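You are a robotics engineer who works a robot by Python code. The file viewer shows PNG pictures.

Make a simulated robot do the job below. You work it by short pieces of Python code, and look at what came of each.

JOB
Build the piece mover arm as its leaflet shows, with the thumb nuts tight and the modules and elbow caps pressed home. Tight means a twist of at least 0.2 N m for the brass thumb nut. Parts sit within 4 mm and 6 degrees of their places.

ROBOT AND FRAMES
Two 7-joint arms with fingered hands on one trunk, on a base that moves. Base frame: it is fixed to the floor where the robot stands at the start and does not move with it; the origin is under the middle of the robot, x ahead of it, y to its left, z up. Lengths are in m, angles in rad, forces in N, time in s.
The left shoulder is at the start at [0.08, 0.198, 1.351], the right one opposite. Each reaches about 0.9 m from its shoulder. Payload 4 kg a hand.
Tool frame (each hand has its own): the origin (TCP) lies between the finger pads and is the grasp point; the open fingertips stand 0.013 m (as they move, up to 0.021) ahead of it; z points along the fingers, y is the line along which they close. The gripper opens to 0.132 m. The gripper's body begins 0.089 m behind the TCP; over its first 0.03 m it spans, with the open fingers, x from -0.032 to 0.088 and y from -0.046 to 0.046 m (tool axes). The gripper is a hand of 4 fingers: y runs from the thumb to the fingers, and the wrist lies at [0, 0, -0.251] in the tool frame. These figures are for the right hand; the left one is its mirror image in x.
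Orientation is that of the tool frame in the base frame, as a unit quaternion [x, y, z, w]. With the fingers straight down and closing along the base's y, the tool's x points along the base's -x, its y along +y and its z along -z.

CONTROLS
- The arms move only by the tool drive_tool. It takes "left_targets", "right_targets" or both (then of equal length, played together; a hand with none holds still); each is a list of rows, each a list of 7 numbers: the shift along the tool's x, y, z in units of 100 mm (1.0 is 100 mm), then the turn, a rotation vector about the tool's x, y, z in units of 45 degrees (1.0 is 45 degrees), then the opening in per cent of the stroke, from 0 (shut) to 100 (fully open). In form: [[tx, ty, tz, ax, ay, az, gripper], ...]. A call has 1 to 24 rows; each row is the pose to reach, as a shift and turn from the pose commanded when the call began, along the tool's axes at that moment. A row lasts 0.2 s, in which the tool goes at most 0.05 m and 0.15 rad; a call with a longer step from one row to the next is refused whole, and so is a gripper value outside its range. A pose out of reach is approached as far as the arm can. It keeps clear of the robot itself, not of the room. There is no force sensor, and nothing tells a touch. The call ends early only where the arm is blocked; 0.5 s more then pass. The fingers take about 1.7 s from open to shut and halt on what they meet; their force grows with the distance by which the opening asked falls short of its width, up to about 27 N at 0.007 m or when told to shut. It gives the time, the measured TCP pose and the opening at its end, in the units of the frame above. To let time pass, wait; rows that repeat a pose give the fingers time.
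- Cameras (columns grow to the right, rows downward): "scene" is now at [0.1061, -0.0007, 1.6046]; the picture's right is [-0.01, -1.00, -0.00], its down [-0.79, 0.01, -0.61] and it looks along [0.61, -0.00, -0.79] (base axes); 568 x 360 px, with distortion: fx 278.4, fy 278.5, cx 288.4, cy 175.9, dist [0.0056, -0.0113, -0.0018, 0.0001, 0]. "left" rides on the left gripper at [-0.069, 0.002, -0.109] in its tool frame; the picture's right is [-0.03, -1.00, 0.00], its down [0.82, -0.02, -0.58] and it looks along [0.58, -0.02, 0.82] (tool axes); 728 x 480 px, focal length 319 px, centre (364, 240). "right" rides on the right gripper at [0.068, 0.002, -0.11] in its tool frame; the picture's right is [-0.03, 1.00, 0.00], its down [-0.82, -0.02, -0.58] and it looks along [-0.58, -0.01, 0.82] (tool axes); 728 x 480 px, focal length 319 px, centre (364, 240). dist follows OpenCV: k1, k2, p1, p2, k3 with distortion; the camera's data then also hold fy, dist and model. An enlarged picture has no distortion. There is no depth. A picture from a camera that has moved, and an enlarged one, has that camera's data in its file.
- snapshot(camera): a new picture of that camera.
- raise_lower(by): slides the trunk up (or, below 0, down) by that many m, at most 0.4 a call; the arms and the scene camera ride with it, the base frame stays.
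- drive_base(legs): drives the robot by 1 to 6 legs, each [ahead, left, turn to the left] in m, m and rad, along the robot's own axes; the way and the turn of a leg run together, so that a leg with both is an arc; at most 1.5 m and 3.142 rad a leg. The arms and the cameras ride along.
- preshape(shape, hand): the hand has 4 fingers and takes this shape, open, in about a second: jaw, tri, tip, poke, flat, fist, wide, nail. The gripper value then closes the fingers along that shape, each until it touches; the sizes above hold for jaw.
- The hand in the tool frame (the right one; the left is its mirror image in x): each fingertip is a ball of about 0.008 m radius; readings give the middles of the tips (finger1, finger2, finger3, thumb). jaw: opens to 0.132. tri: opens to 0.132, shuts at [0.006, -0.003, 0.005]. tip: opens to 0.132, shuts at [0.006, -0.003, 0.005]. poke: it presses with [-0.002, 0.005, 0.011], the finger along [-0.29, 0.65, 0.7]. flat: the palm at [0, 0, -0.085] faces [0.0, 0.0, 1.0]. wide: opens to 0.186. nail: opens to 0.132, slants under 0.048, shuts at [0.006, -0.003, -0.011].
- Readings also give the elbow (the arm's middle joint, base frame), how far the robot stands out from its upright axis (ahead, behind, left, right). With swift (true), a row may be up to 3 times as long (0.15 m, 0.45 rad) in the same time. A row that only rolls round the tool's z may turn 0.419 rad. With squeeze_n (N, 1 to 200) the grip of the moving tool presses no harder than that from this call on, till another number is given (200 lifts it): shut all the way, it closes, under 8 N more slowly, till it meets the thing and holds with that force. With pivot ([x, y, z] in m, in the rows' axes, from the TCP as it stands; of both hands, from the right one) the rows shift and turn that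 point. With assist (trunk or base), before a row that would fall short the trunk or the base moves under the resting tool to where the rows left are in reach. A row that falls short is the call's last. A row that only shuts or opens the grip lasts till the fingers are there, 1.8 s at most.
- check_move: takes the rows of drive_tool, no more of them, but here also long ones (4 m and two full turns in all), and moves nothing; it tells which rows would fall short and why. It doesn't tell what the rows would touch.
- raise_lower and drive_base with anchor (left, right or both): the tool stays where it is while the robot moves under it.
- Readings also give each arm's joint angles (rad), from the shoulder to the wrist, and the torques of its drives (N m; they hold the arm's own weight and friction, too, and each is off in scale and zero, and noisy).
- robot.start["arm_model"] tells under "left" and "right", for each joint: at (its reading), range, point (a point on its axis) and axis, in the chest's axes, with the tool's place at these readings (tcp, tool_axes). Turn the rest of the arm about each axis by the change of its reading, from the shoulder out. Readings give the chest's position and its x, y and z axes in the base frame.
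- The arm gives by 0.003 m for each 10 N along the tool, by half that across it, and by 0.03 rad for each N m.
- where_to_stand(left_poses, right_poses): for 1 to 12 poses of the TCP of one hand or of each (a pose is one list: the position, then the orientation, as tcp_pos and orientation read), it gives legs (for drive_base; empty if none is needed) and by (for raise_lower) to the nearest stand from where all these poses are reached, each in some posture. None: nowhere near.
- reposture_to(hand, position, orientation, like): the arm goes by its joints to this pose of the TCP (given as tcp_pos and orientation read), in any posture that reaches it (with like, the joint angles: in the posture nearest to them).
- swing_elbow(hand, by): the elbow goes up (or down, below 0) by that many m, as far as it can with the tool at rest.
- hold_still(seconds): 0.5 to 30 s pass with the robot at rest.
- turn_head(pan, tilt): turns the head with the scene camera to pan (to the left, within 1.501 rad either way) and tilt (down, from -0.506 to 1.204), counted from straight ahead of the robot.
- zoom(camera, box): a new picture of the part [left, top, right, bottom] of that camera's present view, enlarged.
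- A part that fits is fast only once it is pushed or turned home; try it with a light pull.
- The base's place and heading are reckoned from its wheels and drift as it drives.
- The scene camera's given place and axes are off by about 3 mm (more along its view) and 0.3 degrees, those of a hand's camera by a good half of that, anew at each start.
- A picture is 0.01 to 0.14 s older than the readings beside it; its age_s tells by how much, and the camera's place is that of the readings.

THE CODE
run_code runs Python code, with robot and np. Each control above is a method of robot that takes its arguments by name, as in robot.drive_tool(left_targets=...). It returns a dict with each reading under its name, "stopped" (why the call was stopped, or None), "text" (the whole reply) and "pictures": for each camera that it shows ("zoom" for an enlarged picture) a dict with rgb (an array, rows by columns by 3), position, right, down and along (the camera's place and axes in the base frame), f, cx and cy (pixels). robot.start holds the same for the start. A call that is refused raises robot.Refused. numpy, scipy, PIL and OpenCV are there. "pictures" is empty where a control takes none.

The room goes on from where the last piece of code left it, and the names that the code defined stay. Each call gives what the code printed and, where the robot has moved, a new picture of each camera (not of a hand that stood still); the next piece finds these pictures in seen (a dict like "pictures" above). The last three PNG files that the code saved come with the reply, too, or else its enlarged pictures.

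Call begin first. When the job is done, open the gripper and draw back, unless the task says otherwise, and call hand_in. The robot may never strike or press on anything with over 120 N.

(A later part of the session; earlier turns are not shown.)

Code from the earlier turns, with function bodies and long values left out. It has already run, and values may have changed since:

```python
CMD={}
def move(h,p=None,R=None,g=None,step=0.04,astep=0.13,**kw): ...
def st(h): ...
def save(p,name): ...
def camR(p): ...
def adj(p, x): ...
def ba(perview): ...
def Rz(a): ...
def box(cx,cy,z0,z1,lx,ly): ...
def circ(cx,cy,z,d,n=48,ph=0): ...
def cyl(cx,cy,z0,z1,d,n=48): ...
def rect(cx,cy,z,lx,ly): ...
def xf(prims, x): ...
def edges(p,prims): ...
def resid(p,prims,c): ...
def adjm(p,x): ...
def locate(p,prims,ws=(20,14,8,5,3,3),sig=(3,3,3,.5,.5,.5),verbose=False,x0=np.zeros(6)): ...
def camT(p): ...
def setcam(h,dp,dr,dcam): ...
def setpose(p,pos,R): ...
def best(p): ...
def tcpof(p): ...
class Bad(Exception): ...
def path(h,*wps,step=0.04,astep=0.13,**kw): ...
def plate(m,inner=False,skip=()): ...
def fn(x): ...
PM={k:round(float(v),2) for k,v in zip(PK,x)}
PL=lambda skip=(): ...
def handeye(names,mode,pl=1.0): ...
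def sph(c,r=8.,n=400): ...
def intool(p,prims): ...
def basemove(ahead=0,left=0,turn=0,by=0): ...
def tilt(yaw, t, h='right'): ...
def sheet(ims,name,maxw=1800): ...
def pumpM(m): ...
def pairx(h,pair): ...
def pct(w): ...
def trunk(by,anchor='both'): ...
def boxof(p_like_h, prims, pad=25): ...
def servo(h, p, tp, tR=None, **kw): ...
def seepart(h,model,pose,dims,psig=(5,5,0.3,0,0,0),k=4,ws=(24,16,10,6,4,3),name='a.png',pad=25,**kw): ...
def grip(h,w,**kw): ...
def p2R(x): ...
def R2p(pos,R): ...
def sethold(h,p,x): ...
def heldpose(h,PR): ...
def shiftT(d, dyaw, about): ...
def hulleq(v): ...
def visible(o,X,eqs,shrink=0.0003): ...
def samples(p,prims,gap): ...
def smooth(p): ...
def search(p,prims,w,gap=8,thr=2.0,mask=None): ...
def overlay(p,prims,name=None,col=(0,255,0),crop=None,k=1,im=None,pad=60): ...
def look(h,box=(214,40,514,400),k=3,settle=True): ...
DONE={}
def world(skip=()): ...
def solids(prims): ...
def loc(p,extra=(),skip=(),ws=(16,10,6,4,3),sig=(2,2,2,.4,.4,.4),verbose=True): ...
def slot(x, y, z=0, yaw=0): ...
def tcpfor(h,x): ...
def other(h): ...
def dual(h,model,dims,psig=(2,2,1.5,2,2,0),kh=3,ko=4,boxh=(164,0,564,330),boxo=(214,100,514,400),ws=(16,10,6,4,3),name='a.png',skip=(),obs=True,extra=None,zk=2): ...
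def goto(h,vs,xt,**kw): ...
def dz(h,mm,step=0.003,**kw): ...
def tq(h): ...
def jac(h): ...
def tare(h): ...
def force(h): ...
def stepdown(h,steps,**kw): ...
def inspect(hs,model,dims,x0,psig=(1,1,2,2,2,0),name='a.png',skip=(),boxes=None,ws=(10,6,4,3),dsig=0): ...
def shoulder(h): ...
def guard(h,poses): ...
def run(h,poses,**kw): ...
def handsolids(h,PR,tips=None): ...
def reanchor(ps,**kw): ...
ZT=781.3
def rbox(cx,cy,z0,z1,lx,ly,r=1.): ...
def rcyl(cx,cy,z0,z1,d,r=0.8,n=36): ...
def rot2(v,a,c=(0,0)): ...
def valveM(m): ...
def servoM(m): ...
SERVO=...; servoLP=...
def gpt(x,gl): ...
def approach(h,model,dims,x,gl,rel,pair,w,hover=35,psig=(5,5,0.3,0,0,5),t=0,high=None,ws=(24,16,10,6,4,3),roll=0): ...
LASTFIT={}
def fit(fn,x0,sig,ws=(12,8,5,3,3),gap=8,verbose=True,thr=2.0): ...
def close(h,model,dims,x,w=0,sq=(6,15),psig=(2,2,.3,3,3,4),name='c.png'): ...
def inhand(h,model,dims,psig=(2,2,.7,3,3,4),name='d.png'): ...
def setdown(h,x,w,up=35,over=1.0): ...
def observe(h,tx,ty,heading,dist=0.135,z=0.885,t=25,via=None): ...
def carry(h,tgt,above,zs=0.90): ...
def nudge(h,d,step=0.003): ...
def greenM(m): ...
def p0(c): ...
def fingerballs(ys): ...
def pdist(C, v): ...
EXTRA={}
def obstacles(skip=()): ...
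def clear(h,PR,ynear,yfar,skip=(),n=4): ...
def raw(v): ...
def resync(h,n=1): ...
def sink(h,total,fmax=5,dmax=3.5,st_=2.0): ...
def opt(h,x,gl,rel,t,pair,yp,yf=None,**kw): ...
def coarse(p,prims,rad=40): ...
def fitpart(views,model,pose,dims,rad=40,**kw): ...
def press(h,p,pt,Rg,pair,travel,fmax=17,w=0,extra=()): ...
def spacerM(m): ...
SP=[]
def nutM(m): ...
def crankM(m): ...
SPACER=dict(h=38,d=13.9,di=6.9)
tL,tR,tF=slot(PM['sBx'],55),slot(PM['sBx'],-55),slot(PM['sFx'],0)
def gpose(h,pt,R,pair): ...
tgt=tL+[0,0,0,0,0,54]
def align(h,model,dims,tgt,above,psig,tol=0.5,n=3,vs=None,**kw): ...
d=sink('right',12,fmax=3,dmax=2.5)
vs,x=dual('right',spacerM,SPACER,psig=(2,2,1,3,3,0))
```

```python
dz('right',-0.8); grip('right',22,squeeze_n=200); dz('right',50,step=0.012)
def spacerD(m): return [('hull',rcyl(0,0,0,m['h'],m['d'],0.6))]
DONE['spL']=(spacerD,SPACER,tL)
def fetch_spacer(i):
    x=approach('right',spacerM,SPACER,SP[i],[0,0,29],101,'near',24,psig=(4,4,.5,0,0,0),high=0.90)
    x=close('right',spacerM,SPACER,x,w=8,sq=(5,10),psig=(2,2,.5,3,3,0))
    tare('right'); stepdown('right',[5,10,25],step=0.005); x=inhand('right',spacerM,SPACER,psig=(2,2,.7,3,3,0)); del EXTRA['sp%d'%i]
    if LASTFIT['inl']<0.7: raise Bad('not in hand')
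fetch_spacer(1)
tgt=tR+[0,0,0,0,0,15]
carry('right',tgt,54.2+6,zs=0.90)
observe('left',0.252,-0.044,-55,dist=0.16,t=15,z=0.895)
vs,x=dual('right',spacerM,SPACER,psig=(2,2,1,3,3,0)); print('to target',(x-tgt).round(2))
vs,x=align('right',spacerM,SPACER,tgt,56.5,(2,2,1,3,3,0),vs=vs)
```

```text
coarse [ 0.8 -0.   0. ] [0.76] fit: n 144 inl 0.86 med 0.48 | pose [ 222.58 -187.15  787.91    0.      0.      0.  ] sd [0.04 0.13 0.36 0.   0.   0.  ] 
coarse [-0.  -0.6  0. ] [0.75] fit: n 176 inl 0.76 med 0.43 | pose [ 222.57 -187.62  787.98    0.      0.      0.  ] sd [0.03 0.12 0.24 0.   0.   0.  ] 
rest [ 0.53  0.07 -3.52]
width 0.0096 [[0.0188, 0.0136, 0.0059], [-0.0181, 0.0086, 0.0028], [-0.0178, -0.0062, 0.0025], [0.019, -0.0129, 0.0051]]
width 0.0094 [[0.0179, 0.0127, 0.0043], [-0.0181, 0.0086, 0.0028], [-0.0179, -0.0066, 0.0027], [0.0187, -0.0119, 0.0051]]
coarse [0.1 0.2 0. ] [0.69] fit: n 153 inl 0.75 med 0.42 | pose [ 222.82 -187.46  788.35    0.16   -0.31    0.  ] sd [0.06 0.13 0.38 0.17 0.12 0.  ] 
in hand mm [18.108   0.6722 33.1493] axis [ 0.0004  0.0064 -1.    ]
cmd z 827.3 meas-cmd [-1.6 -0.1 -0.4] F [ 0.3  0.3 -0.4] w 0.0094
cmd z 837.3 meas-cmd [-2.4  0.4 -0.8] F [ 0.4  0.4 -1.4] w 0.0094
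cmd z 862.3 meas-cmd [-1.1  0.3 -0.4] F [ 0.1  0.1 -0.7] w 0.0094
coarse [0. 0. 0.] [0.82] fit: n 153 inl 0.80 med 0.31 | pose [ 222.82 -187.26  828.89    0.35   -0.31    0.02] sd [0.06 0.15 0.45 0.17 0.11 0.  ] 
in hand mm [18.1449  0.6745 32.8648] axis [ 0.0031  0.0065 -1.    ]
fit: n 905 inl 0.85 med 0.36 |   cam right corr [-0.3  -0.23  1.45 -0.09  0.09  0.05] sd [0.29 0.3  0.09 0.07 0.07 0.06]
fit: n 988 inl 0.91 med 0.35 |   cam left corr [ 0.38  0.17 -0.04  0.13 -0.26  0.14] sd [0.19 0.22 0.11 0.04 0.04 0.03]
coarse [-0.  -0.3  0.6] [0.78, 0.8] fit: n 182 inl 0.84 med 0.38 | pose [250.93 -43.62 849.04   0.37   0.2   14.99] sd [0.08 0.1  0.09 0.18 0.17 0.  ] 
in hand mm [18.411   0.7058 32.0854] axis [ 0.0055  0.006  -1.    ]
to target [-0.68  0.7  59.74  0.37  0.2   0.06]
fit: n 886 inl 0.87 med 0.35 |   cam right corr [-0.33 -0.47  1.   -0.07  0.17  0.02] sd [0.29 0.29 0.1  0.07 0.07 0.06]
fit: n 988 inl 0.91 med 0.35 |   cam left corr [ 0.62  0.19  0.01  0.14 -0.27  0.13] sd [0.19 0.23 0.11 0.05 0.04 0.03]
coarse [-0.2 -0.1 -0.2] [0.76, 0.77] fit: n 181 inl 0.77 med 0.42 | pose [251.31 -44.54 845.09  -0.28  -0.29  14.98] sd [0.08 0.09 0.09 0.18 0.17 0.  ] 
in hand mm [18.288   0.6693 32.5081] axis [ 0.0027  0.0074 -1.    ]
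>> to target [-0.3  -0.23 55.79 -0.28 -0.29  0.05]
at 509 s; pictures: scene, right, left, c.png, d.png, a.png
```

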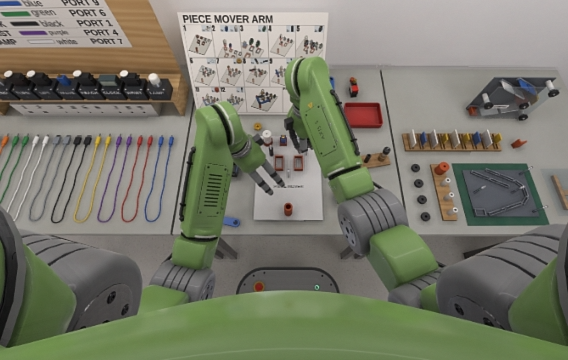

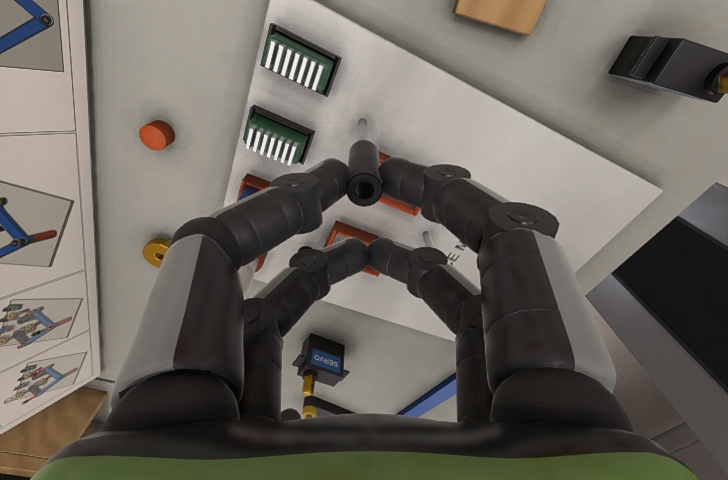

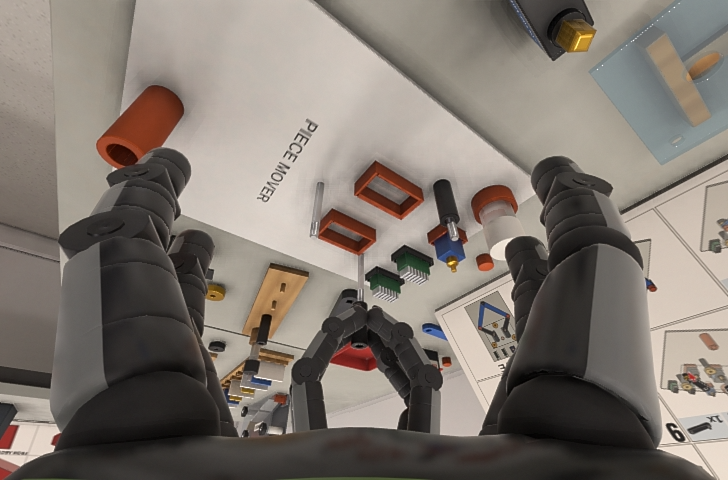

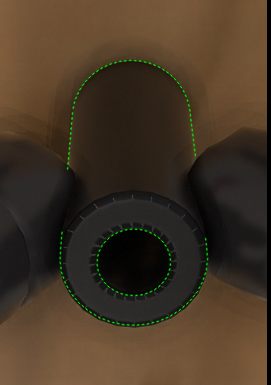

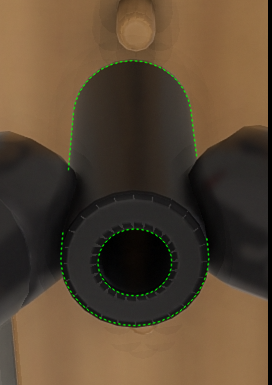

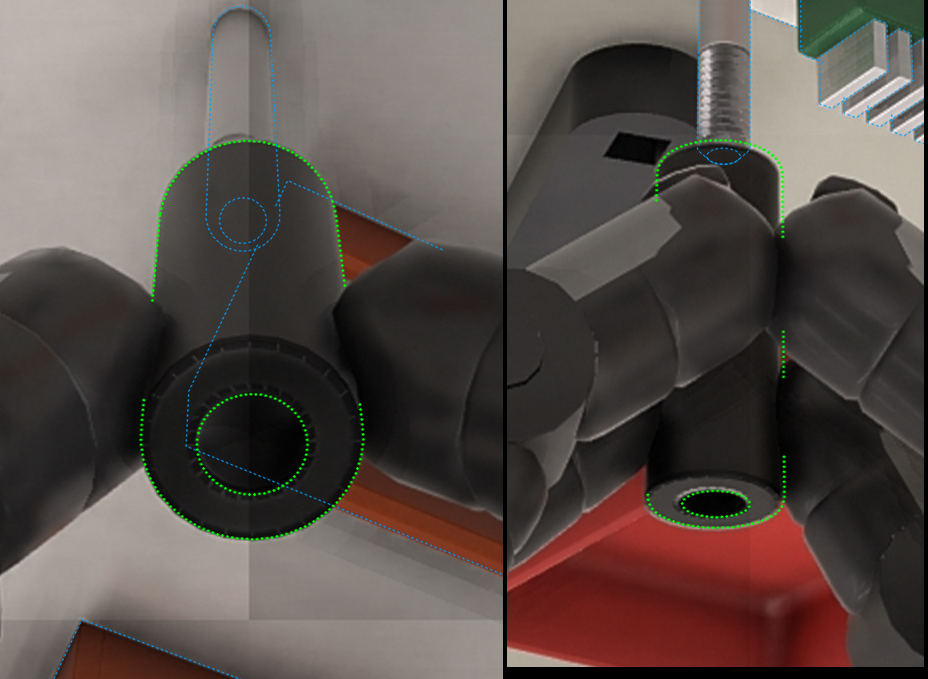

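```python
def slide_spacer(tgt,x,name):
    tare('right'); d=sink('right',12,fmax=3,dmax=2.5)
    if d<12: raise Bad('met force')
    d2=x[2]-tgt[2]-12-0.3; d=sink('right',d2,fmax=3,dmax=2.5,st_=5)
    vs,x=dual('right',spacerM,SPACER,psig=(2,2,1,3,3,0),name='b.png'); print('to target',(x-tgt).round(2))
    if x[2]-tgt[2]>2: raise Bad('not down')
    grip('right',22,squeeze_n=200); dz('right',50,step=0.012); DONE[name]=(spacerD,SPACER,tgt)
slide_spacer(tgt,x,'spR')
observe('left',0.174,0.011,-110,dist=0.17,t=15,z=0.895)
fetch_spacer(2)
tgt=tF+[0,0,0,0,0,-15]
carry('right',tgt,54.2+6,zs=0.90)
vs,x=dual('right',spacerM,SPACER,psig=(2,2,1,3,3,0)); print('to target',(x-tgt).round(2))
vs,x=align('right',spacerM,SPACER,tgt,56.5,(2,2,1,3,3,0),vs=vs)
```

```text
2.0:lag-0.7,F0.5  4.0:lag-0.7,F0.8  6.0:lag-0.7,F0.6  8.0:lag-0.1,F0.6  10.0:lag1.2,F1.2  12.0:lag-0.6,F0.4  
5.0:lag0.6,F2.6  10.0:lag0.1,F-0.1  15.0:lag0.3,F0.5  20.0:lag0.3,F0.3  25.0:lag-0.0,F0.6  30.0:lag-0.1,F1.2  35.0:lag0.2,F1.0  40.0:lag0.7,F1.0  43.5:lag-0.5,F0.6  
fit: n 864 inl 0.80 med 0.58 |   cam right corr [-0.38  0.86  0.58  0.05  0.05  0.02] sd [0.16 0.18 0.08 0.06 0.05 0.05]
fit: n 754 inl 0.89 med 0.37 |   cam left corr [ 0.75  0.03 -0.06  0.12 -0.3   0.15] sd [0.24 0.3  0.12 0.06 0.05 0.03]
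coarse [ 0.1 -0.1  0.2] [0.69, 0.64] fit: n 133 inl 0.71 med 0.48 | pose [251.42 -44.46 791.07  -0.16  -0.08  14.97] sd [0.1  0.11 0.22 0.22 0.19 0.  ] 
in hand mm [18.3326  0.5398 31.938 ] axis [ 0.0086  0.0041 -1.    ]
to target [-0.19 -0.14  1.77 -0.16 -0.08  0.04]
coarse [ 0.6 -0.5  0. ] [0.77] fit: n 144 inl 0.85 med 0.48 | pose [ 230.85 -232.01  787.85    0.      0.      0.  ] sd [0.04 0.13 0.35 0.   0.   0.  ] 
coarse [0.3 0.3 0. ] [0.78] fit: n 177 inl 0.75 med 0.41 | pose [ 231.09 -231.76  788.07    0.      0.      0.  ] sd [0.03 0.12 0.25 0.   0.   0.  ] 
rest [-0.5   0.46 -2.93]
width 0.0105 [[0.0177, 0.0121, 0.0052], [-0.0179, 0.007, 0.0028], [-0.019, -0.0068, 0.0023], [0.0191, -0.0132, 0.0051]]
width 0.0086 [[0.0178, 0.0133, 0.0059], [-0.0182, 0.007, 0.0037], [-0.0176, -0.0082, 0.0031], [0.0188, -0.0128, 0.0048]]
coarse [ 0.1 -0.3  0. ] [0.71] fit: n 157 inl 0.78 med 0.41 | pose [ 231.16 -232.12  788.38    0.11    0.06    0.  ] sd [0.06 0.13 0.38 0.16 0.12 0.  ] 
in hand mm [18.0852  0.6025 33.1857] axis [ 0.0072 -0.0018 -1.    ]
cmd z 827.3 meas-cmd [-1.5 -0.1 -1.1] F [-0.1 -0.1  0.4] w 0.0097
cmd z 837.3 meas-cmd [-1.9 -0.4 -0.4] F [-0.6 -0.2  1.1] w 0.0072
cmd z 862.3 meas-cmd [-1.4 -1.  -1. ] F [ 0.5  0.3 -0.5] w 0.0085
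coarse [-0.2 -0.3  0. ] [0.79] fit: n 159 inl 0.97 med 0.38 | pose [ 231.32 -232.83  828.7     0.28   -0.11   -0.01] sd [0.06 0.13 0.4  0.17 0.11 0.  ] 
in hand mm [18.275   0.6965 33.027 ] axis [ 0.0098  0.0035 -0.9999]
fit: n 400 inl 0.90 med 0.23 |   cam right corr [-0.24  0.05 -0.31 -0.08  0.12  0.02] sd [0.25 0.31 0.11 0.09 0.06 0.03]
fit: n 1311 inl 0.88 med 0.47 |   cam left corr [ 1.04  0.89  0.58  0.17 -0.21  0.08] sd [0.17 0.17 0.12 0.03 0.03 0.02]
coarse [ 0.1  0.5 -0.5] [0.57, 0.73] fit: n 181 inl 0.88 med 0.35 | pose [173.53  11.62 849.1   -0.78  -1.81 -14.99] sd [0.07 0.1  0.08 0.2  0.15 0.  ] 
in hand mm [18.0343 -0.17   33.5744] axis [-0.0032  0.0367 -0.9993]
to target [-0.15  0.84 59.8  -0.78 -1.81  0.08]
fit: n 380 inl 0.91 med 0.24 |   cam right corr [-0.1  -0.21 -0.42 -0.1   0.12  0.  ] sd [0.25 0.33 0.11 0.09 0.06 0.03]
fit: n 1298 inl 0.89 med 0.47 |   cam left corr [ 1.12  0.94  0.53  0.17 -0.23  0.06] sd [0.16 0.17 0.11 0.03 0.03 0.02]
coarse [ 0.  -0.   0.1] [0.5, 0.66] fit: n 167 inl 0.87 med 0.35 | pose [172.21  10.11 845.66   0.29   2.87 -14.98] sd [0.07 0.1  0.08 0.2  0.16 0.  ] 
in hand mm [18.0777  1.0157 33.7014] axis [-0.0038 -0.0126 -0.9999]
>> to target [-1.47 -0.66 56.36  0.29  2.87  0.09]
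fit: n 396 inl 0.87 med 0.23 |   cam right corr [-0.37  0.33 -0.38 -0.03  0.14 -0.02] sd [0.28 0.31 0.12 0.08 0.06 0.04]
fit: n 1295 inl 0.89 med 0.47 |   cam left corr [ 1.05  1.05  0.47  0.18 -0.23  0.07] sd [0.16 0.17 0.11 0.03 0.03 0.02]
coarse [ 0.  -0.1 -0. ] [0.59, 0.71] fit: n 184 inl 0.84 med 0.34 | pose [174.76  10.85 845.96  -0.18  -1.6  -15.22] sd [0.07 0.1  0.08 0.2  0.15 0.  ] 
in hand mm [18.1253  0.387  33.8536] axis [-0.0044  0.0148 -0.9999]
>> to target [ 1.08  0.07 56.66 -0.18 -1.6  -0.15]
fit: n 384 inl 0.89 med 0.24 |   cam right corr [-0.3   0.28 -0.45 -0.03  0.14 -0.01] sd [0.26 0.32 0.11 0.09 0.06 0.04]
fit: n 1295 inl 0.89 med 0.47 |   cam left corr [ 1.07  0.97  0.49  0.18 -0.23  0.06] sd [0.16 0.17 0.11 0.03 0.03 0.02]
coarse [-0.1 -0.   0.2] [0.74, 0.78] fit: n 174 inl 0.84 med 0.37 | pose [173.28  10.96 845.45  -0.2    0.37 -15.21] sd [0.07 0.1  0.09 0.2  0.16 0.  ] 
in hand mm [18.1222  0.5906 33.9148] axis [-0.0045  0.0048 -1.    ]
>> to target [-0.4   0.18 56.15 -0.2   0.37 -0.14]
at 550 s; pictures: scene, right, left, c.png, d.png, a.png
```

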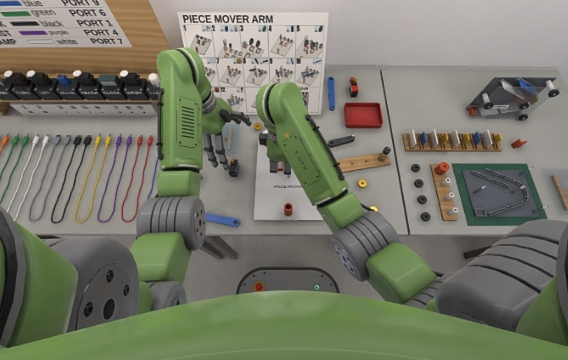

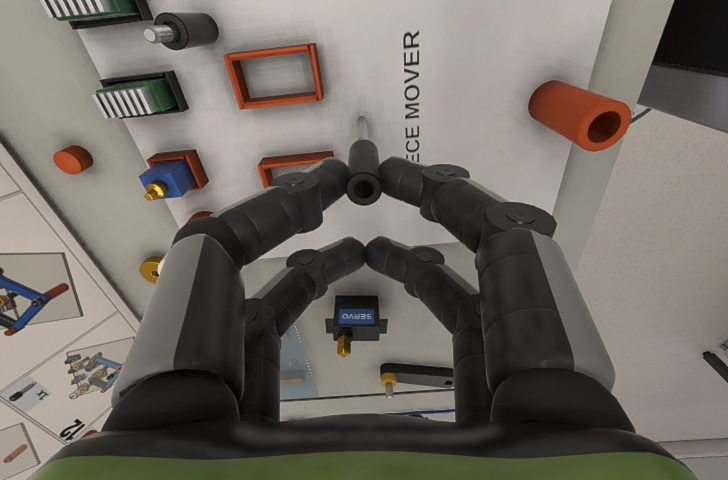

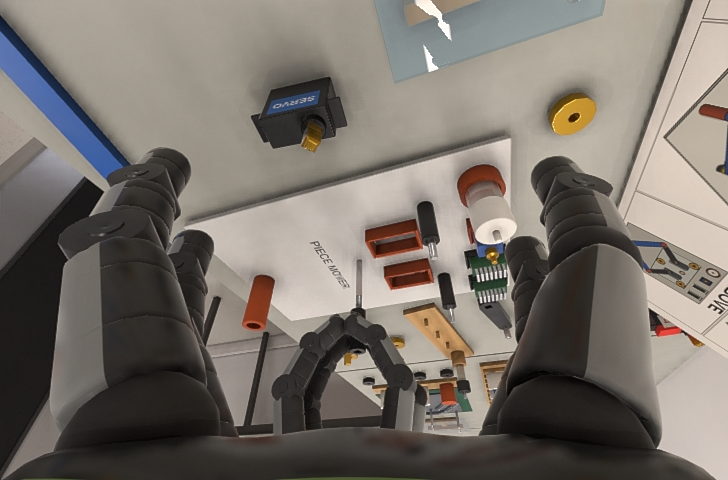

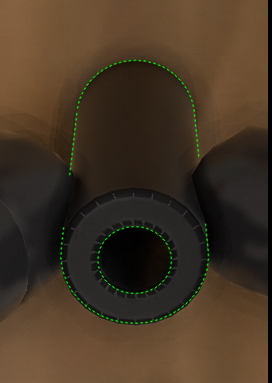

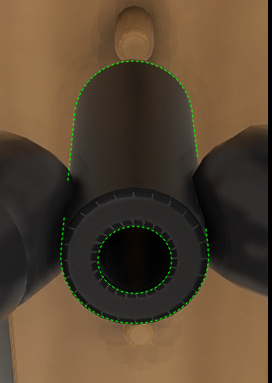

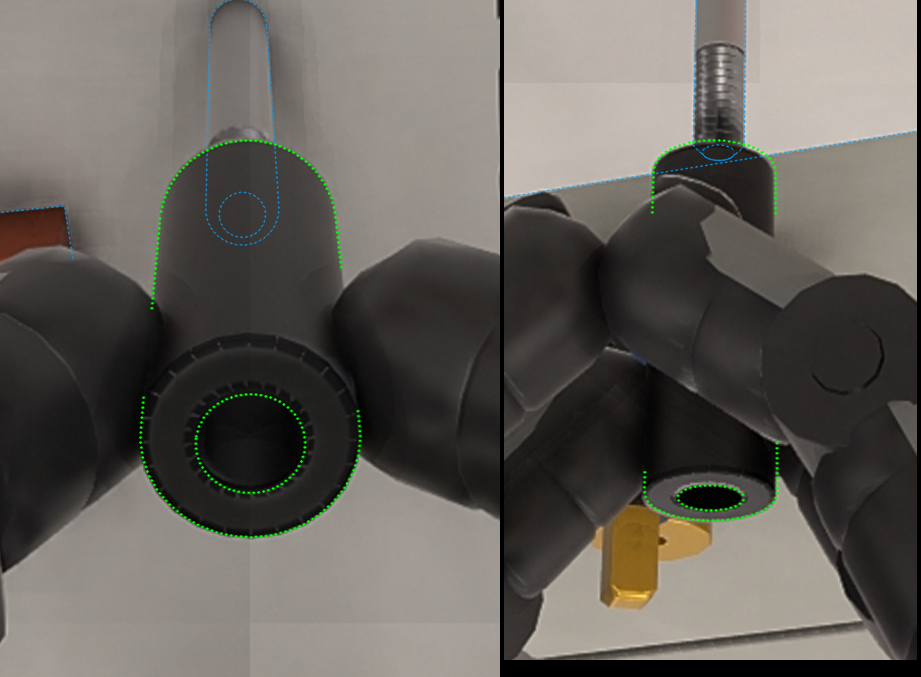

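```python
slide_spacer(tgt,x,'spF')
path('right',([0.17,-0.03,0.91],None,100),([0.20,-0.16,0.92],tilt(60,0),None))
p=loc(look('left',(194,100,534,400),4))
for nm,t in [('spL',tL),('spR',tR),('spF',tF)]:
    q=dict(p); q['occ']=p['own']; xx,_=fitpart([q],spacerD,t,SPACER,psig=(.3,.3,3,0,0,0),dsig=0,csig=(0,0),name=None,rad=0,ws=(8,5,3)); print(nm,(xx-t).round(2))
overlay(p,world(),'a.png')
```

```text
2.0:lag0.0,F-0.4  4.0:lag1.0,F0.6  6.0:lag1.6,F0.3  8.0:lag0.5,F0.8  10.0:lag0.9,F0.0  12.0:lag-0.6,F1.3  
5.0:lag1.5,F0.4  10.0:lag-0.6,F0.9  15.0:lag0.1,F1.0  20.0:lag-1.1,F1.0  25.0:lag-0.1,F0.8  30.0:lag0.2,F1.1  35.0:lag0.9,F0.6  40.0:lag0.7,F0.4  43.8:lag-0.3,F1.1  
fit: n 273 inl 0.93 med 0.09 |   cam right corr [ 0.62  0.09  0.14 -0.07 -0.03 -0.04] sd [0.23 0.2  0.11 0.06 0.09 0.05]
fit: n 1203 inl 0.87 med 0.50 |   cam left corr [ 1.11  0.98  0.41  0.18 -0.23  0.05] sd [0.17 0.18 0.11 0.04 0.03 0.02]
coarse [-0.  -0.4  0. ] [0.74, 0.71] fit: n 137 inl 0.83 med 0.29 | pose [173.24  10.57 789.83  -0.28  -0.04 -15.25] sd [0.08 0.1  0.16 0.22 0.16 0.  ] 
in hand mm [18.4926  0.3863 33.7491] axis [-0.0065  0.0088 -0.9999]
to target [-0.44 -0.21  0.53 -0.28 -0.04 -0.18]
fit: n 1349 inl 0.88 med 0.45 |   cam left corr [ 0.57  1.01  0.25  0.16 -0.21  0.08] sd [0.16 0.16 0.12 0.03 0.03 0.02]
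fit: n 93 inl 0.96 med 0.46 | pose [251.38  65.62 789.6    0.     0.    -0.07] sd [0.07 0.29 0.32 0.   0.   0.  ] 
spL [-0.36 -0.06  0.3   0.    0.    0.  ]
fit: n 77 inl 1.00 med 0.53 | pose [251.29 -44.35 789.31   0.     0.    -0.07] sd [0.08 0.3  0.26 0.   0.   0.  ] 
spR [-0.32 -0.03  0.01  0.    0.    0.  ]
fit: n 79 inl 1.00 med 0.32 | pose [173.67  10.73 789.63   0.     0.    -0.07] sd [0.12 0.28 0.26 0.   0.   0.  ] 
spF [-0.01 -0.05  0.33  0.    0.    0.  ]
at 567 s; pictures: scene, right, b.png, a.png
```

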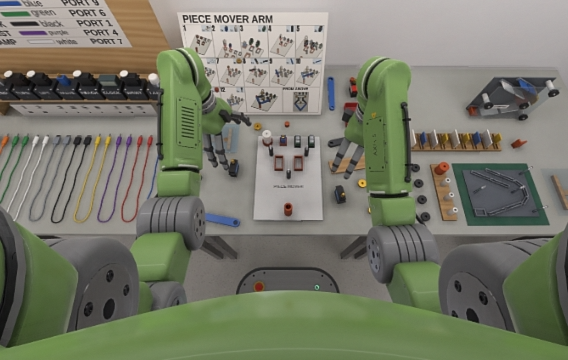

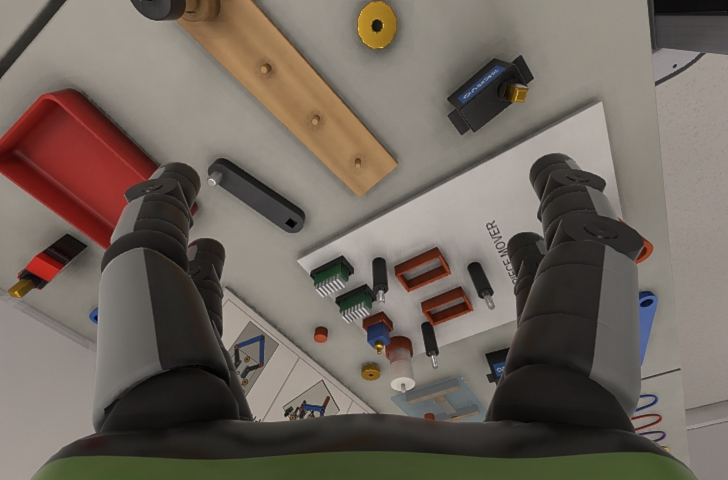

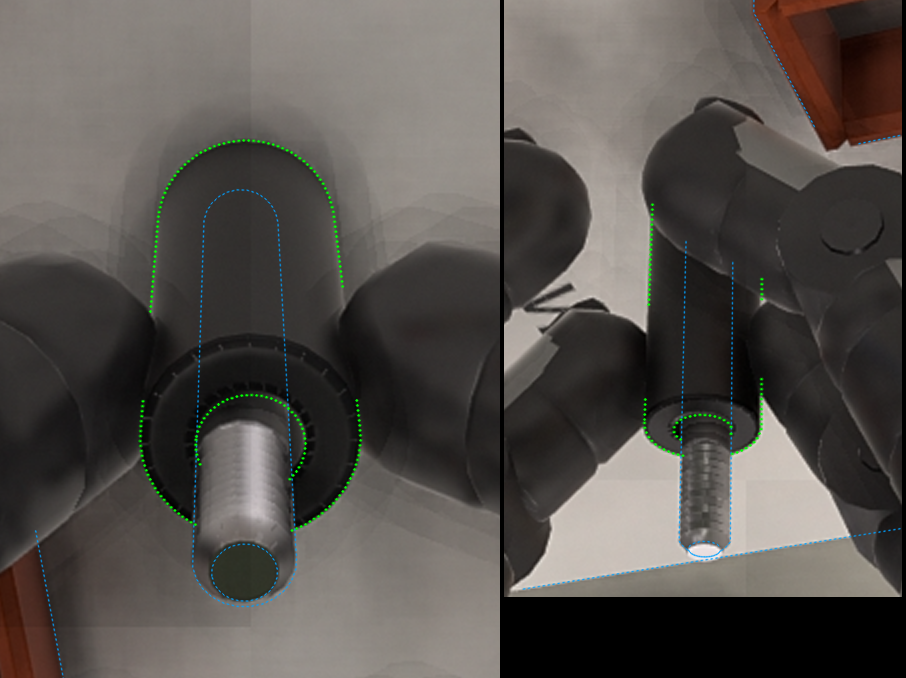

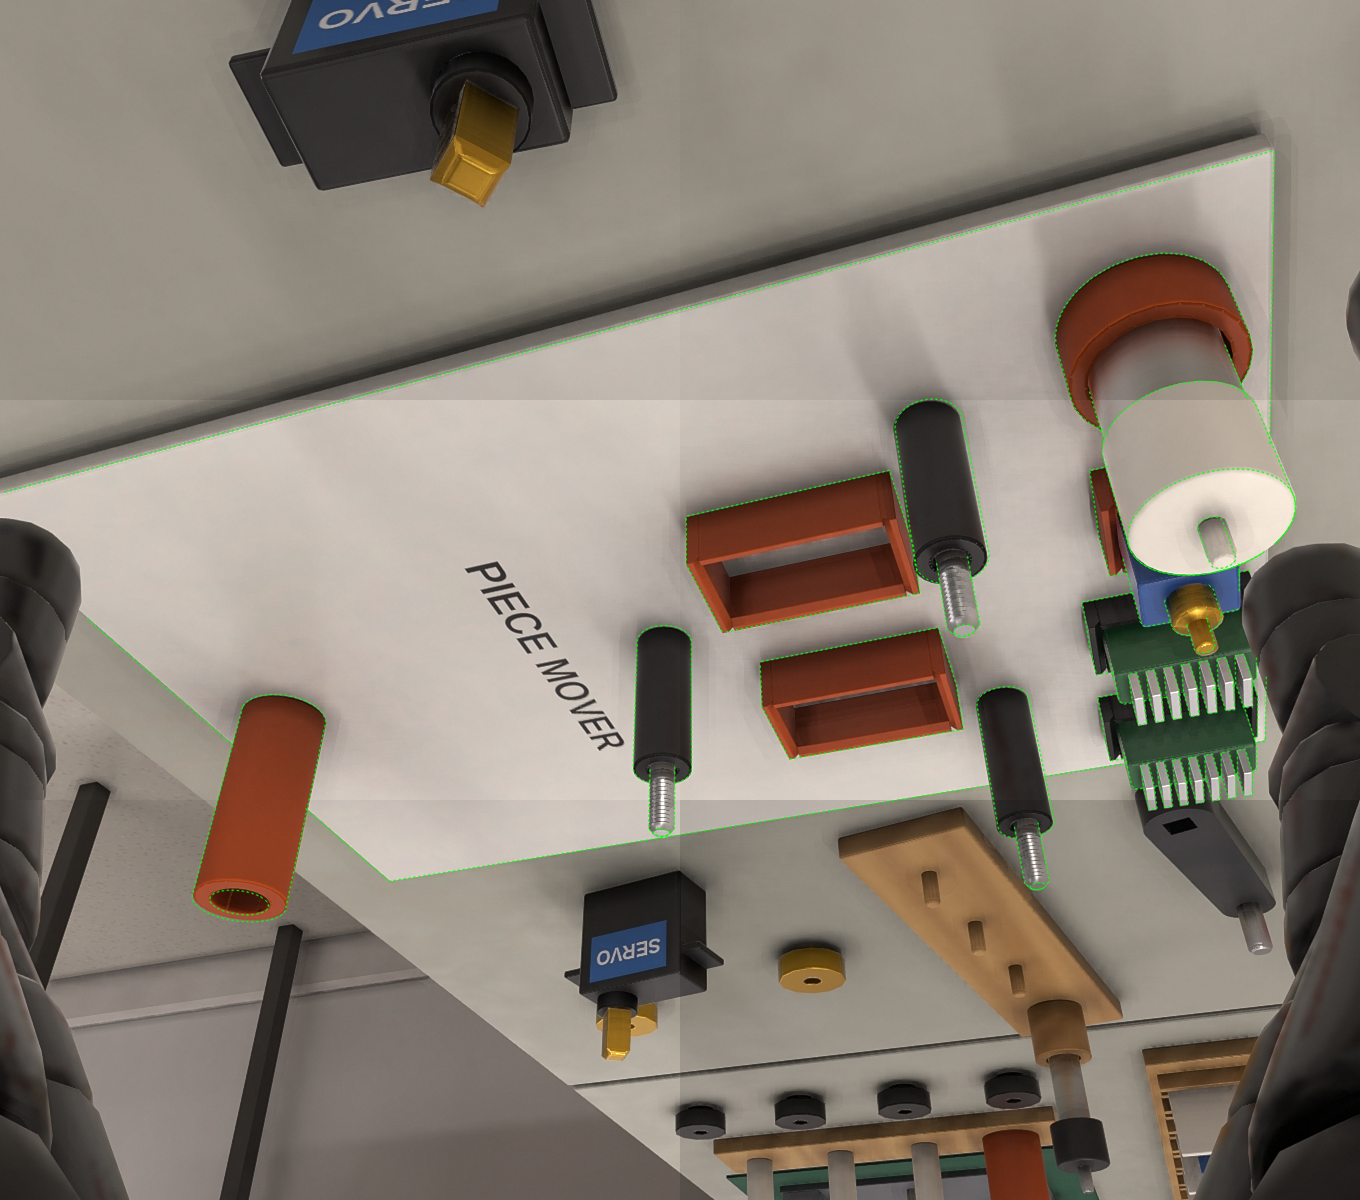

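```python
svL=slot(PM['svx'],30,0,180); svR=slot(PM['svx'],-30,0,180)
for sh in (0,1): print(opt('left',svL,[sh,0,30],180,0,'all',16),opt('left',svL,[sh,0,30],180,0,'all',21),opt('right',svR,[sh,0,30],180,0,'all',21))
move('right',[0.26,-0.18,0.92]); move('left',[0.27,0.2,0.92],tilt(-110,0,'left'))
basemove(-0.06)
EXTRA['deck']=(raw(box(310,228,ZT,ZT+20,110,150)),{},np.zeros(6))
print(opt('left',servoLP,[1,0,30],-180,0,'all',24))
move('left',[0.2,0.18,0.90],tilt(-150,0,'left'))
x=approach('left',servoM,SERVO,servoLP,[1,0,30],-180,'all',32,hover=45); st('left')
```

```text
{'spL': 1.0, 'sL': 5.0, 'svL': 6.6} {'spL': 1.0, 'sL': 5.0, 'svL': 9.3} {'spR': 1.0, 'sR': 5.0, 'svR': 9.3}
{'spL': 2.0, 'sL': 5.9, 'svL': 6.6} {'spL': 2.0, 'sL': 6.0, 'svL': 9.3} {'spR': 2.0, 'sR': 6.0, 'svR': 9.3}
base in T [-0.318   0.0041  0.    ] 0.6406016752600845 chest z 1.3271
{'table': 20.3, 'plate': 23.4, 'deck': 26.4}
coarse [ 0.5 -0.2  0. ] [0.75] fit: n 380 inl 0.74 med 0.56 | pose [196.3  178.22 781.26   0.     0.    -6.78] sd [0.07 0.03 0.17 0.   0.   0.15] 
coarse [-0.3 -0.2  0. ] [0.77] fit: n 480 inl 0.74 med 0.79 | pose [196.19 178.07 781.58   0.     0.    -6.6 ] sd [0.06 0.03 0.1  0.   0.   0.11] 
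rest [ 0.21  0.86 -2.52]
left t 582.9 pos [0.1969 0.1768 0.8171] err mm [ 0.5045 -0.0509  0.0185] rot err deg [ 0.3525  0.0597 -0.2612] w 0.0312 q [-0.072, -0.11, 0.949, 0.831, 2.449, 2.051, -2.316]
at 583 s; pictures: scene, right, left, a.png, b.png
```

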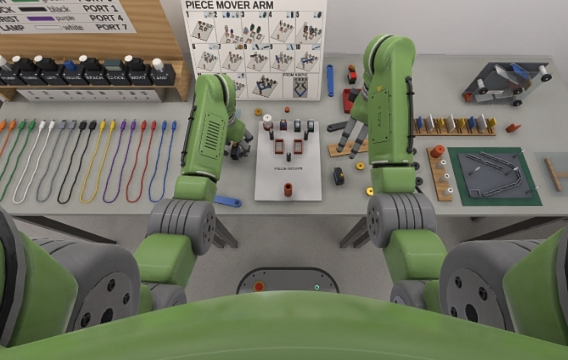

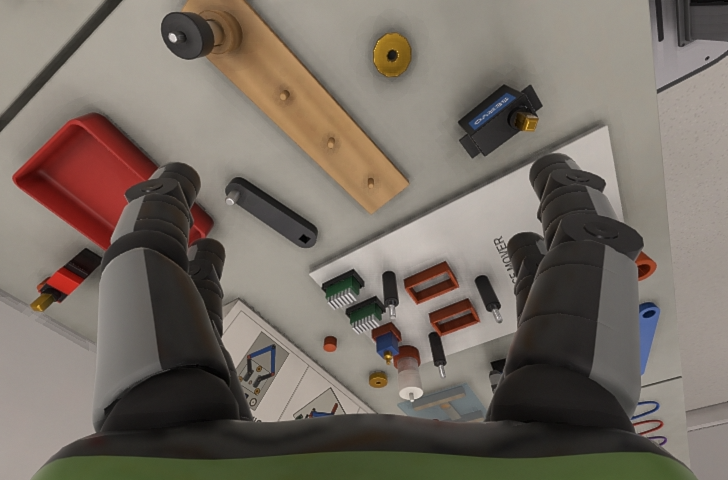

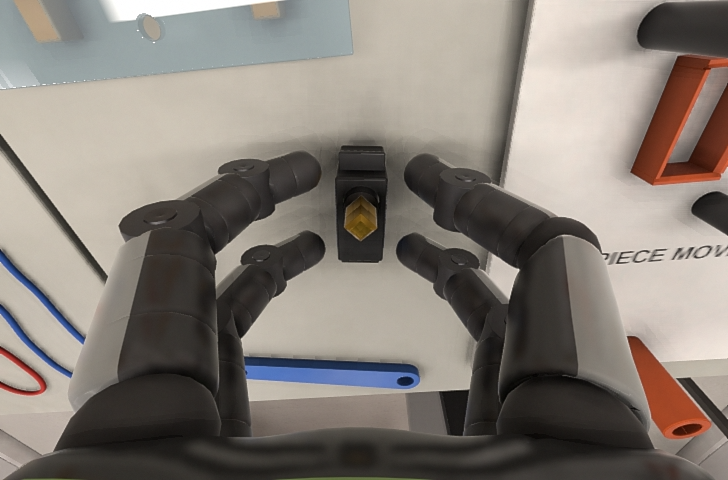

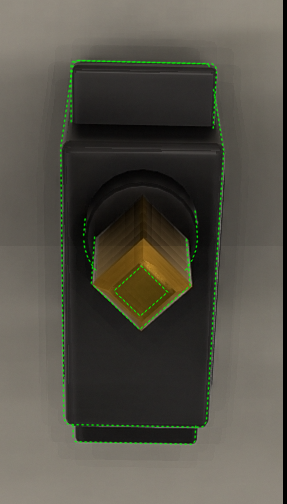

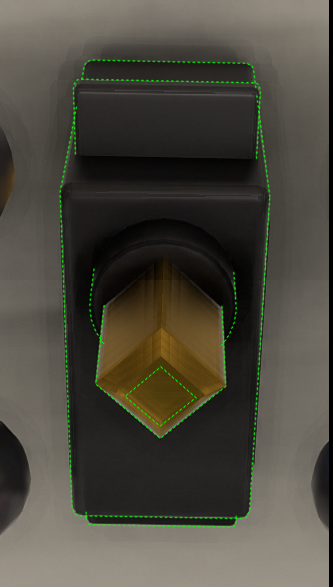

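```python
SERVO.update(l=39.8,w=19.9,el=53.9,ew=17.9,h=36.8,h2=41.8,h3=57)
x=close('left',servoM,SERVO,x,w=13,sq=(6,14))
dz('left',15,step=0.005); x=inhand('left',servoM,SERVO)
```

```text
width 0.0187 [[-0.0183, 0.0158, 0.0054], [0.0189, 0.0157, 0.0042], [0.0175, -0.0156, 0.0041], [-0.0187, -0.0166, 0.0049]]
width 0.0182 [[-0.0172, 0.0146, 0.005], [0.0175, 0.0149, 0.0043], [0.0179, -0.0147, 0.0042], [-0.0176, -0.0148, 0.0038]]
coarse [-0.4 -0.6  0. ] [0.64] fit: n 393 inl 0.76 med 0.40 | pose [195.42 177.7  781.25  -0.05   0.46  -6.34] sd [0.07 0.09 0.09 0.13 0.07 0.15] 
in hand mm [ 1.4602  0.5645 35.3133] axis [-0.0099  0.0042 -0.9999]
coarse [-0.  -0.1  0. ] [0.74] fit: n 394 inl 0.77 med 0.39 | pose [195.32 177.78 796.88  -0.21   0.5   -6.26] sd [0.07 0.1  0.1  0.14 0.07 0.14] 
in hand mm [ 1.5037  0.4442 35.3734] axis [-0.0105  0.0069 -0.9999]
at 589 s; pictures: scene, left, c.png, d.png
```

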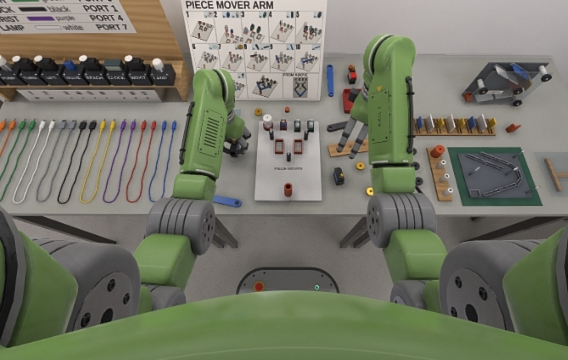

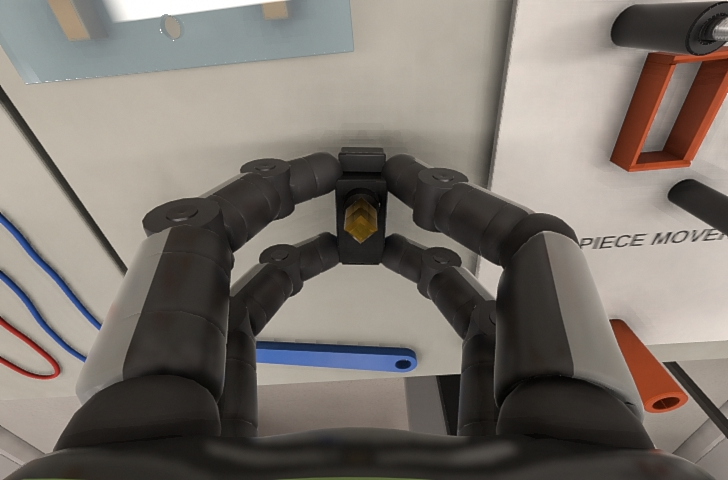

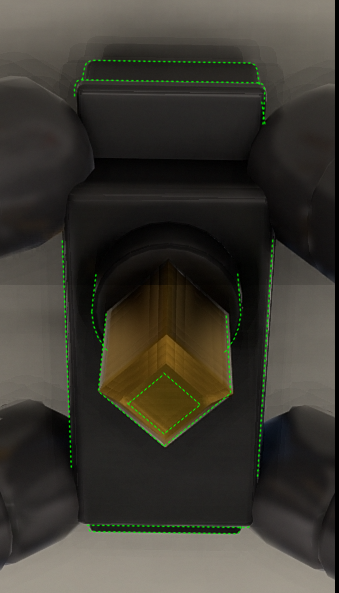

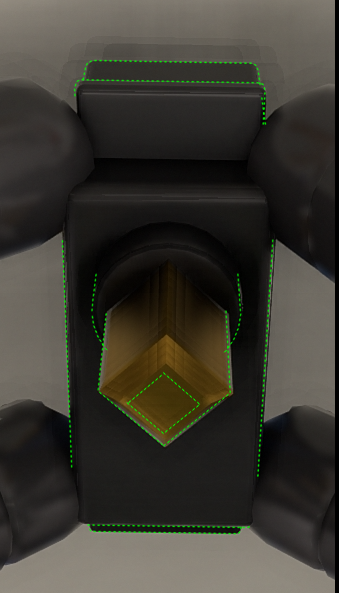

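```python
dz('left',75,step=0.02); move('left',None,tilt(-93,0,'left'),astep=0.15); move('left',None,tilt(0,0,'left'),astep=0.15)
tgt=svL
carry('left',tgt,24,zs=0.905)
observe('right',0.218,0.04,80,dist=0.17,t=15,z=0.895)
vs,x=dual('left',servoM,SERVO,psig=(2,2,1,2,2,3)); print('to target',(x-tgt).round(2))
vs,x=align('left',servoM,SERVO,tgt,16.5,(2,2,1,2,2,3),vs=vs)
```

```text
fit: n 494 inl 0.81 med 0.30 |   cam left corr [ 0.2   0.81 -0.63  0.07 -0.13  0.14] sd [0.22 0.18 0.08 0.06 0.06 0.04]
fit: n 1070 inl 0.93 med 0.38 |   cam right corr [-0.13  0.76  0.25  0.15  0.01  0.16] sd [0.23 0.2  0.14 0.04 0.04 0.02]
coarse [ 0.   0.3 -0.4] [0.77, 0.83] fit: n 373 inl 0.79 med 0.49 | pose [218.58  41.35 812.73  -0.46   0.84 179.3 ] sd [0.07 0.13 0.09 0.18 0.1  0.18] 
in hand mm [ 1.3257  0.5083 35.7222] axis [ 0.003   0.0002 -1.    ]
to target [ 0.86  0.62 23.43 -0.46  0.84 -0.63]
fit: n 511 inl 0.84 med 0.35 |   cam left corr [ 0.5   1.21 -0.98  0.18 -0.15  0.25] sd [0.2  0.16 0.08 0.05 0.06 0.04]
fit: n 1063 inl 0.93 med 0.36 |   cam right corr [-0.09  0.76  0.24  0.15  0.01  0.16] sd [0.23 0.2  0.14 0.04 0.04 0.02]
coarse [-0. -0.  0.] [0.8, 0.79] fit: n 369 inl 0.81 med 0.48 | pose [216.64  40.38 806.13   0.06   0.4  179.77] sd [0.07 0.12 0.09 0.16 0.1  0.19] 
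in hand mm [ 1.2629  0.5192 35.6641] axis [ 0.0032  0.0001 -1.    ]
>> to target [-1.07 -0.35 16.83  0.06  0.4  -0.16]
fit: n 513 inl 0.82 med 0.30 |   cam left corr [ 0.39  0.26  0.37  0.09 -0.09  0.23] sd [0.19 0.16 0.08 0.05 0.06 0.03]
fit: n 1063 inl 0.92 med 0.37 |   cam right corr [-0.12  0.77  0.25  0.15  0.01  0.16] sd [0.24 0.2  0.14 0.04 0.04 0.02]
coarse [ 0.  0. -0.] [0.81, 0.78] fit: n 367 inl 0.78 med 0.48 | pose [217.98  40.76 805.25  -0.28  -0.27 179.64] sd [0.07 0.14 0.1  0.18 0.1  0.19] 
in hand mm [ 1.239   0.7142 35.5742] axis [-0.0007 -0.006  -1.    ]
>> to target [ 0.26  0.04 15.95 -0.28 -0.27 -0.29]
at 604 s; pictures: scene, right, left, a.png
```

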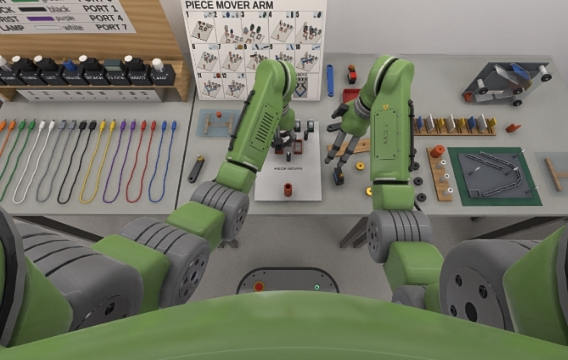

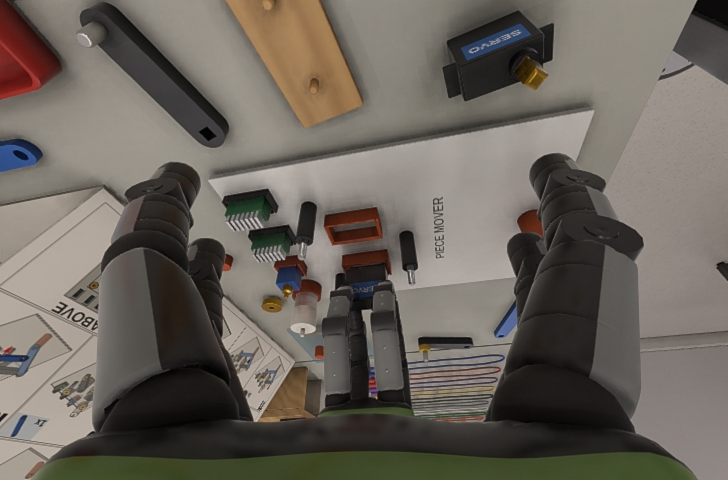

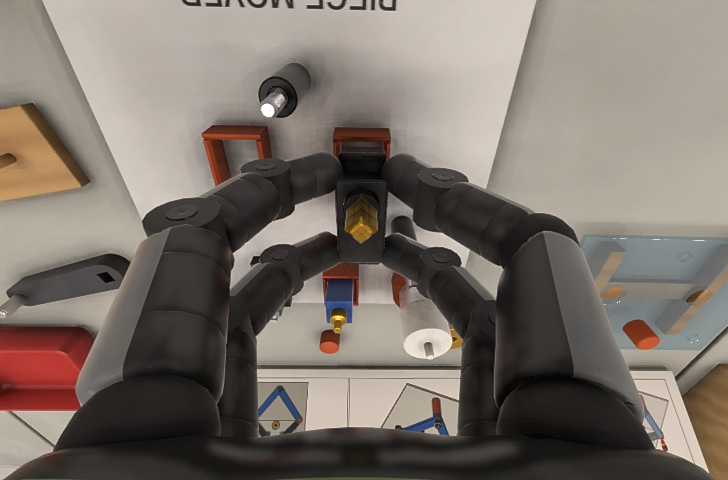

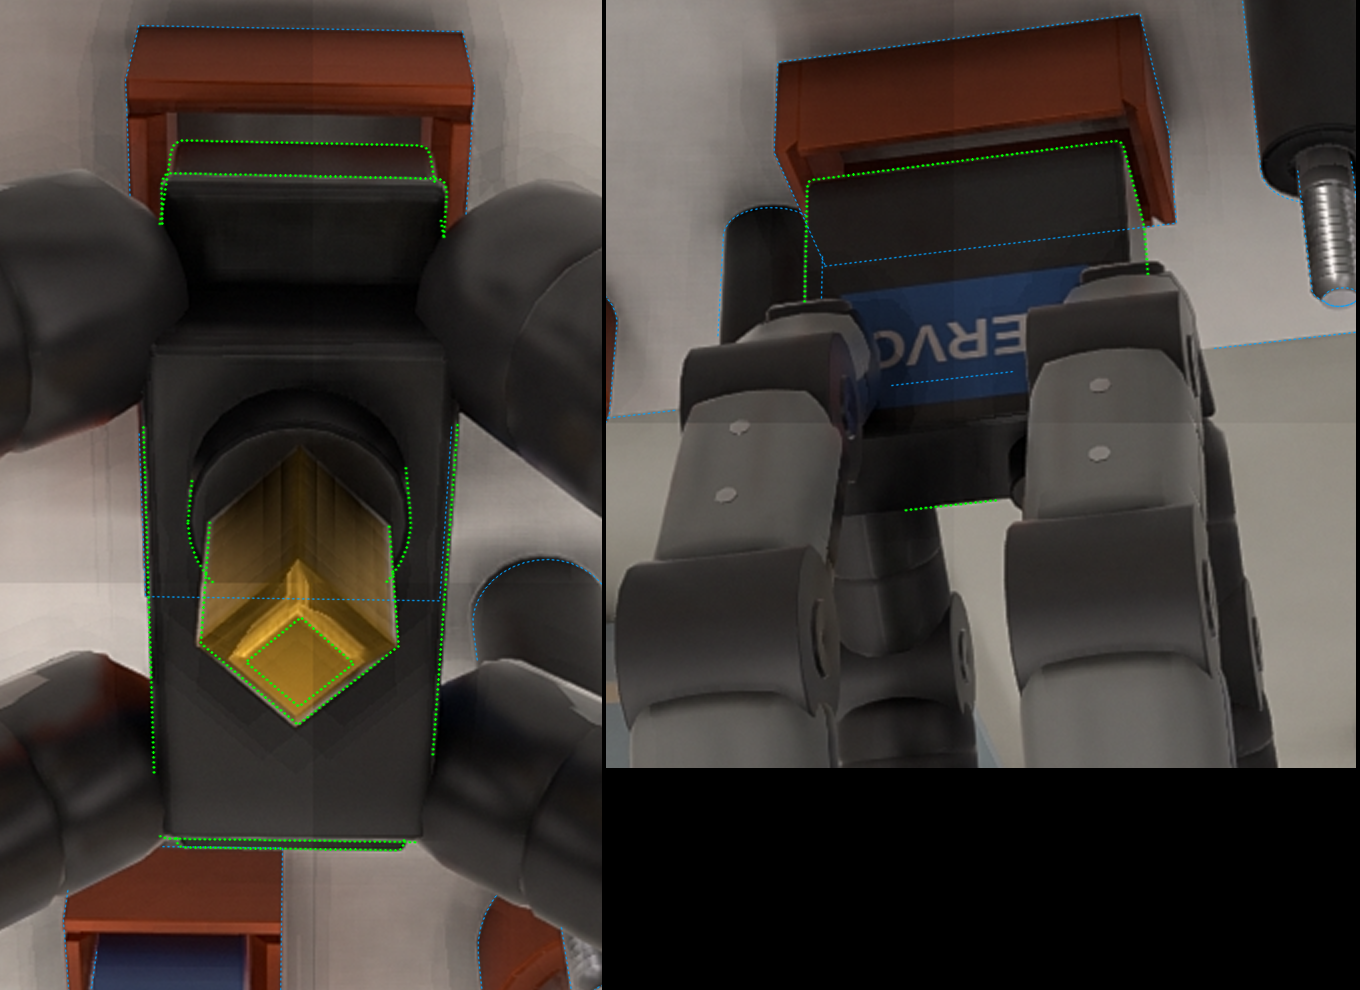

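```python
tare('left'); sink('left',22,fmax=7)
vs,x=dual('left',servoM,SERVO,psig=(2,2,2,2,2,3)); print('to target',(x-tgt).round(2))
```

```text
2.0:lag-1.0,F0.8  4.0:lag1.0,F2.1  6.0:lag-0.8,F0.6  8.0:lag0.1,F1.1  10.0:lag-0.4,F0.8  12.0:lag0.4,F2.7  14.0:lag0.0,F2.5  16.0:lag-0.1,F2.2  18.0:lag1.6,F5.9  20.0:lag2.7,F11.1  
fit: n 530 inl 0.84 med 0.24 |   cam left corr [ 0.76  1.54 -1.04  0.12 -0.16  0.16] sd [0.14 0.11 0.06 0.04 0.05 0.03]
fit: n 1037 inl 0.93 med 0.36 |   cam right corr [ 0.14  0.87  0.07  0.16 -0.02  0.1 ] sd [0.24 0.2  0.14 0.04 0.04 0.02]
coarse [0.2 0.  0. ] [0.83, 0.76, ('tri', [0.85, 0.85])] fit: n 271 inl 0.77 med 0.38 | pose [218.19  40.77 789.51  -0.31  -0.25 179.65] sd [0.13 0.14 0.14 0.2  0.13 0.21] 
in hand mm [ 1.0292  0.8369 35.1596] axis [ 0.001  -0.0052 -1.    ]
to target [ 0.47  0.04  0.21 -0.31 -0.25 -0.28]
at 610 s; pictures: scene, left, a.png
```

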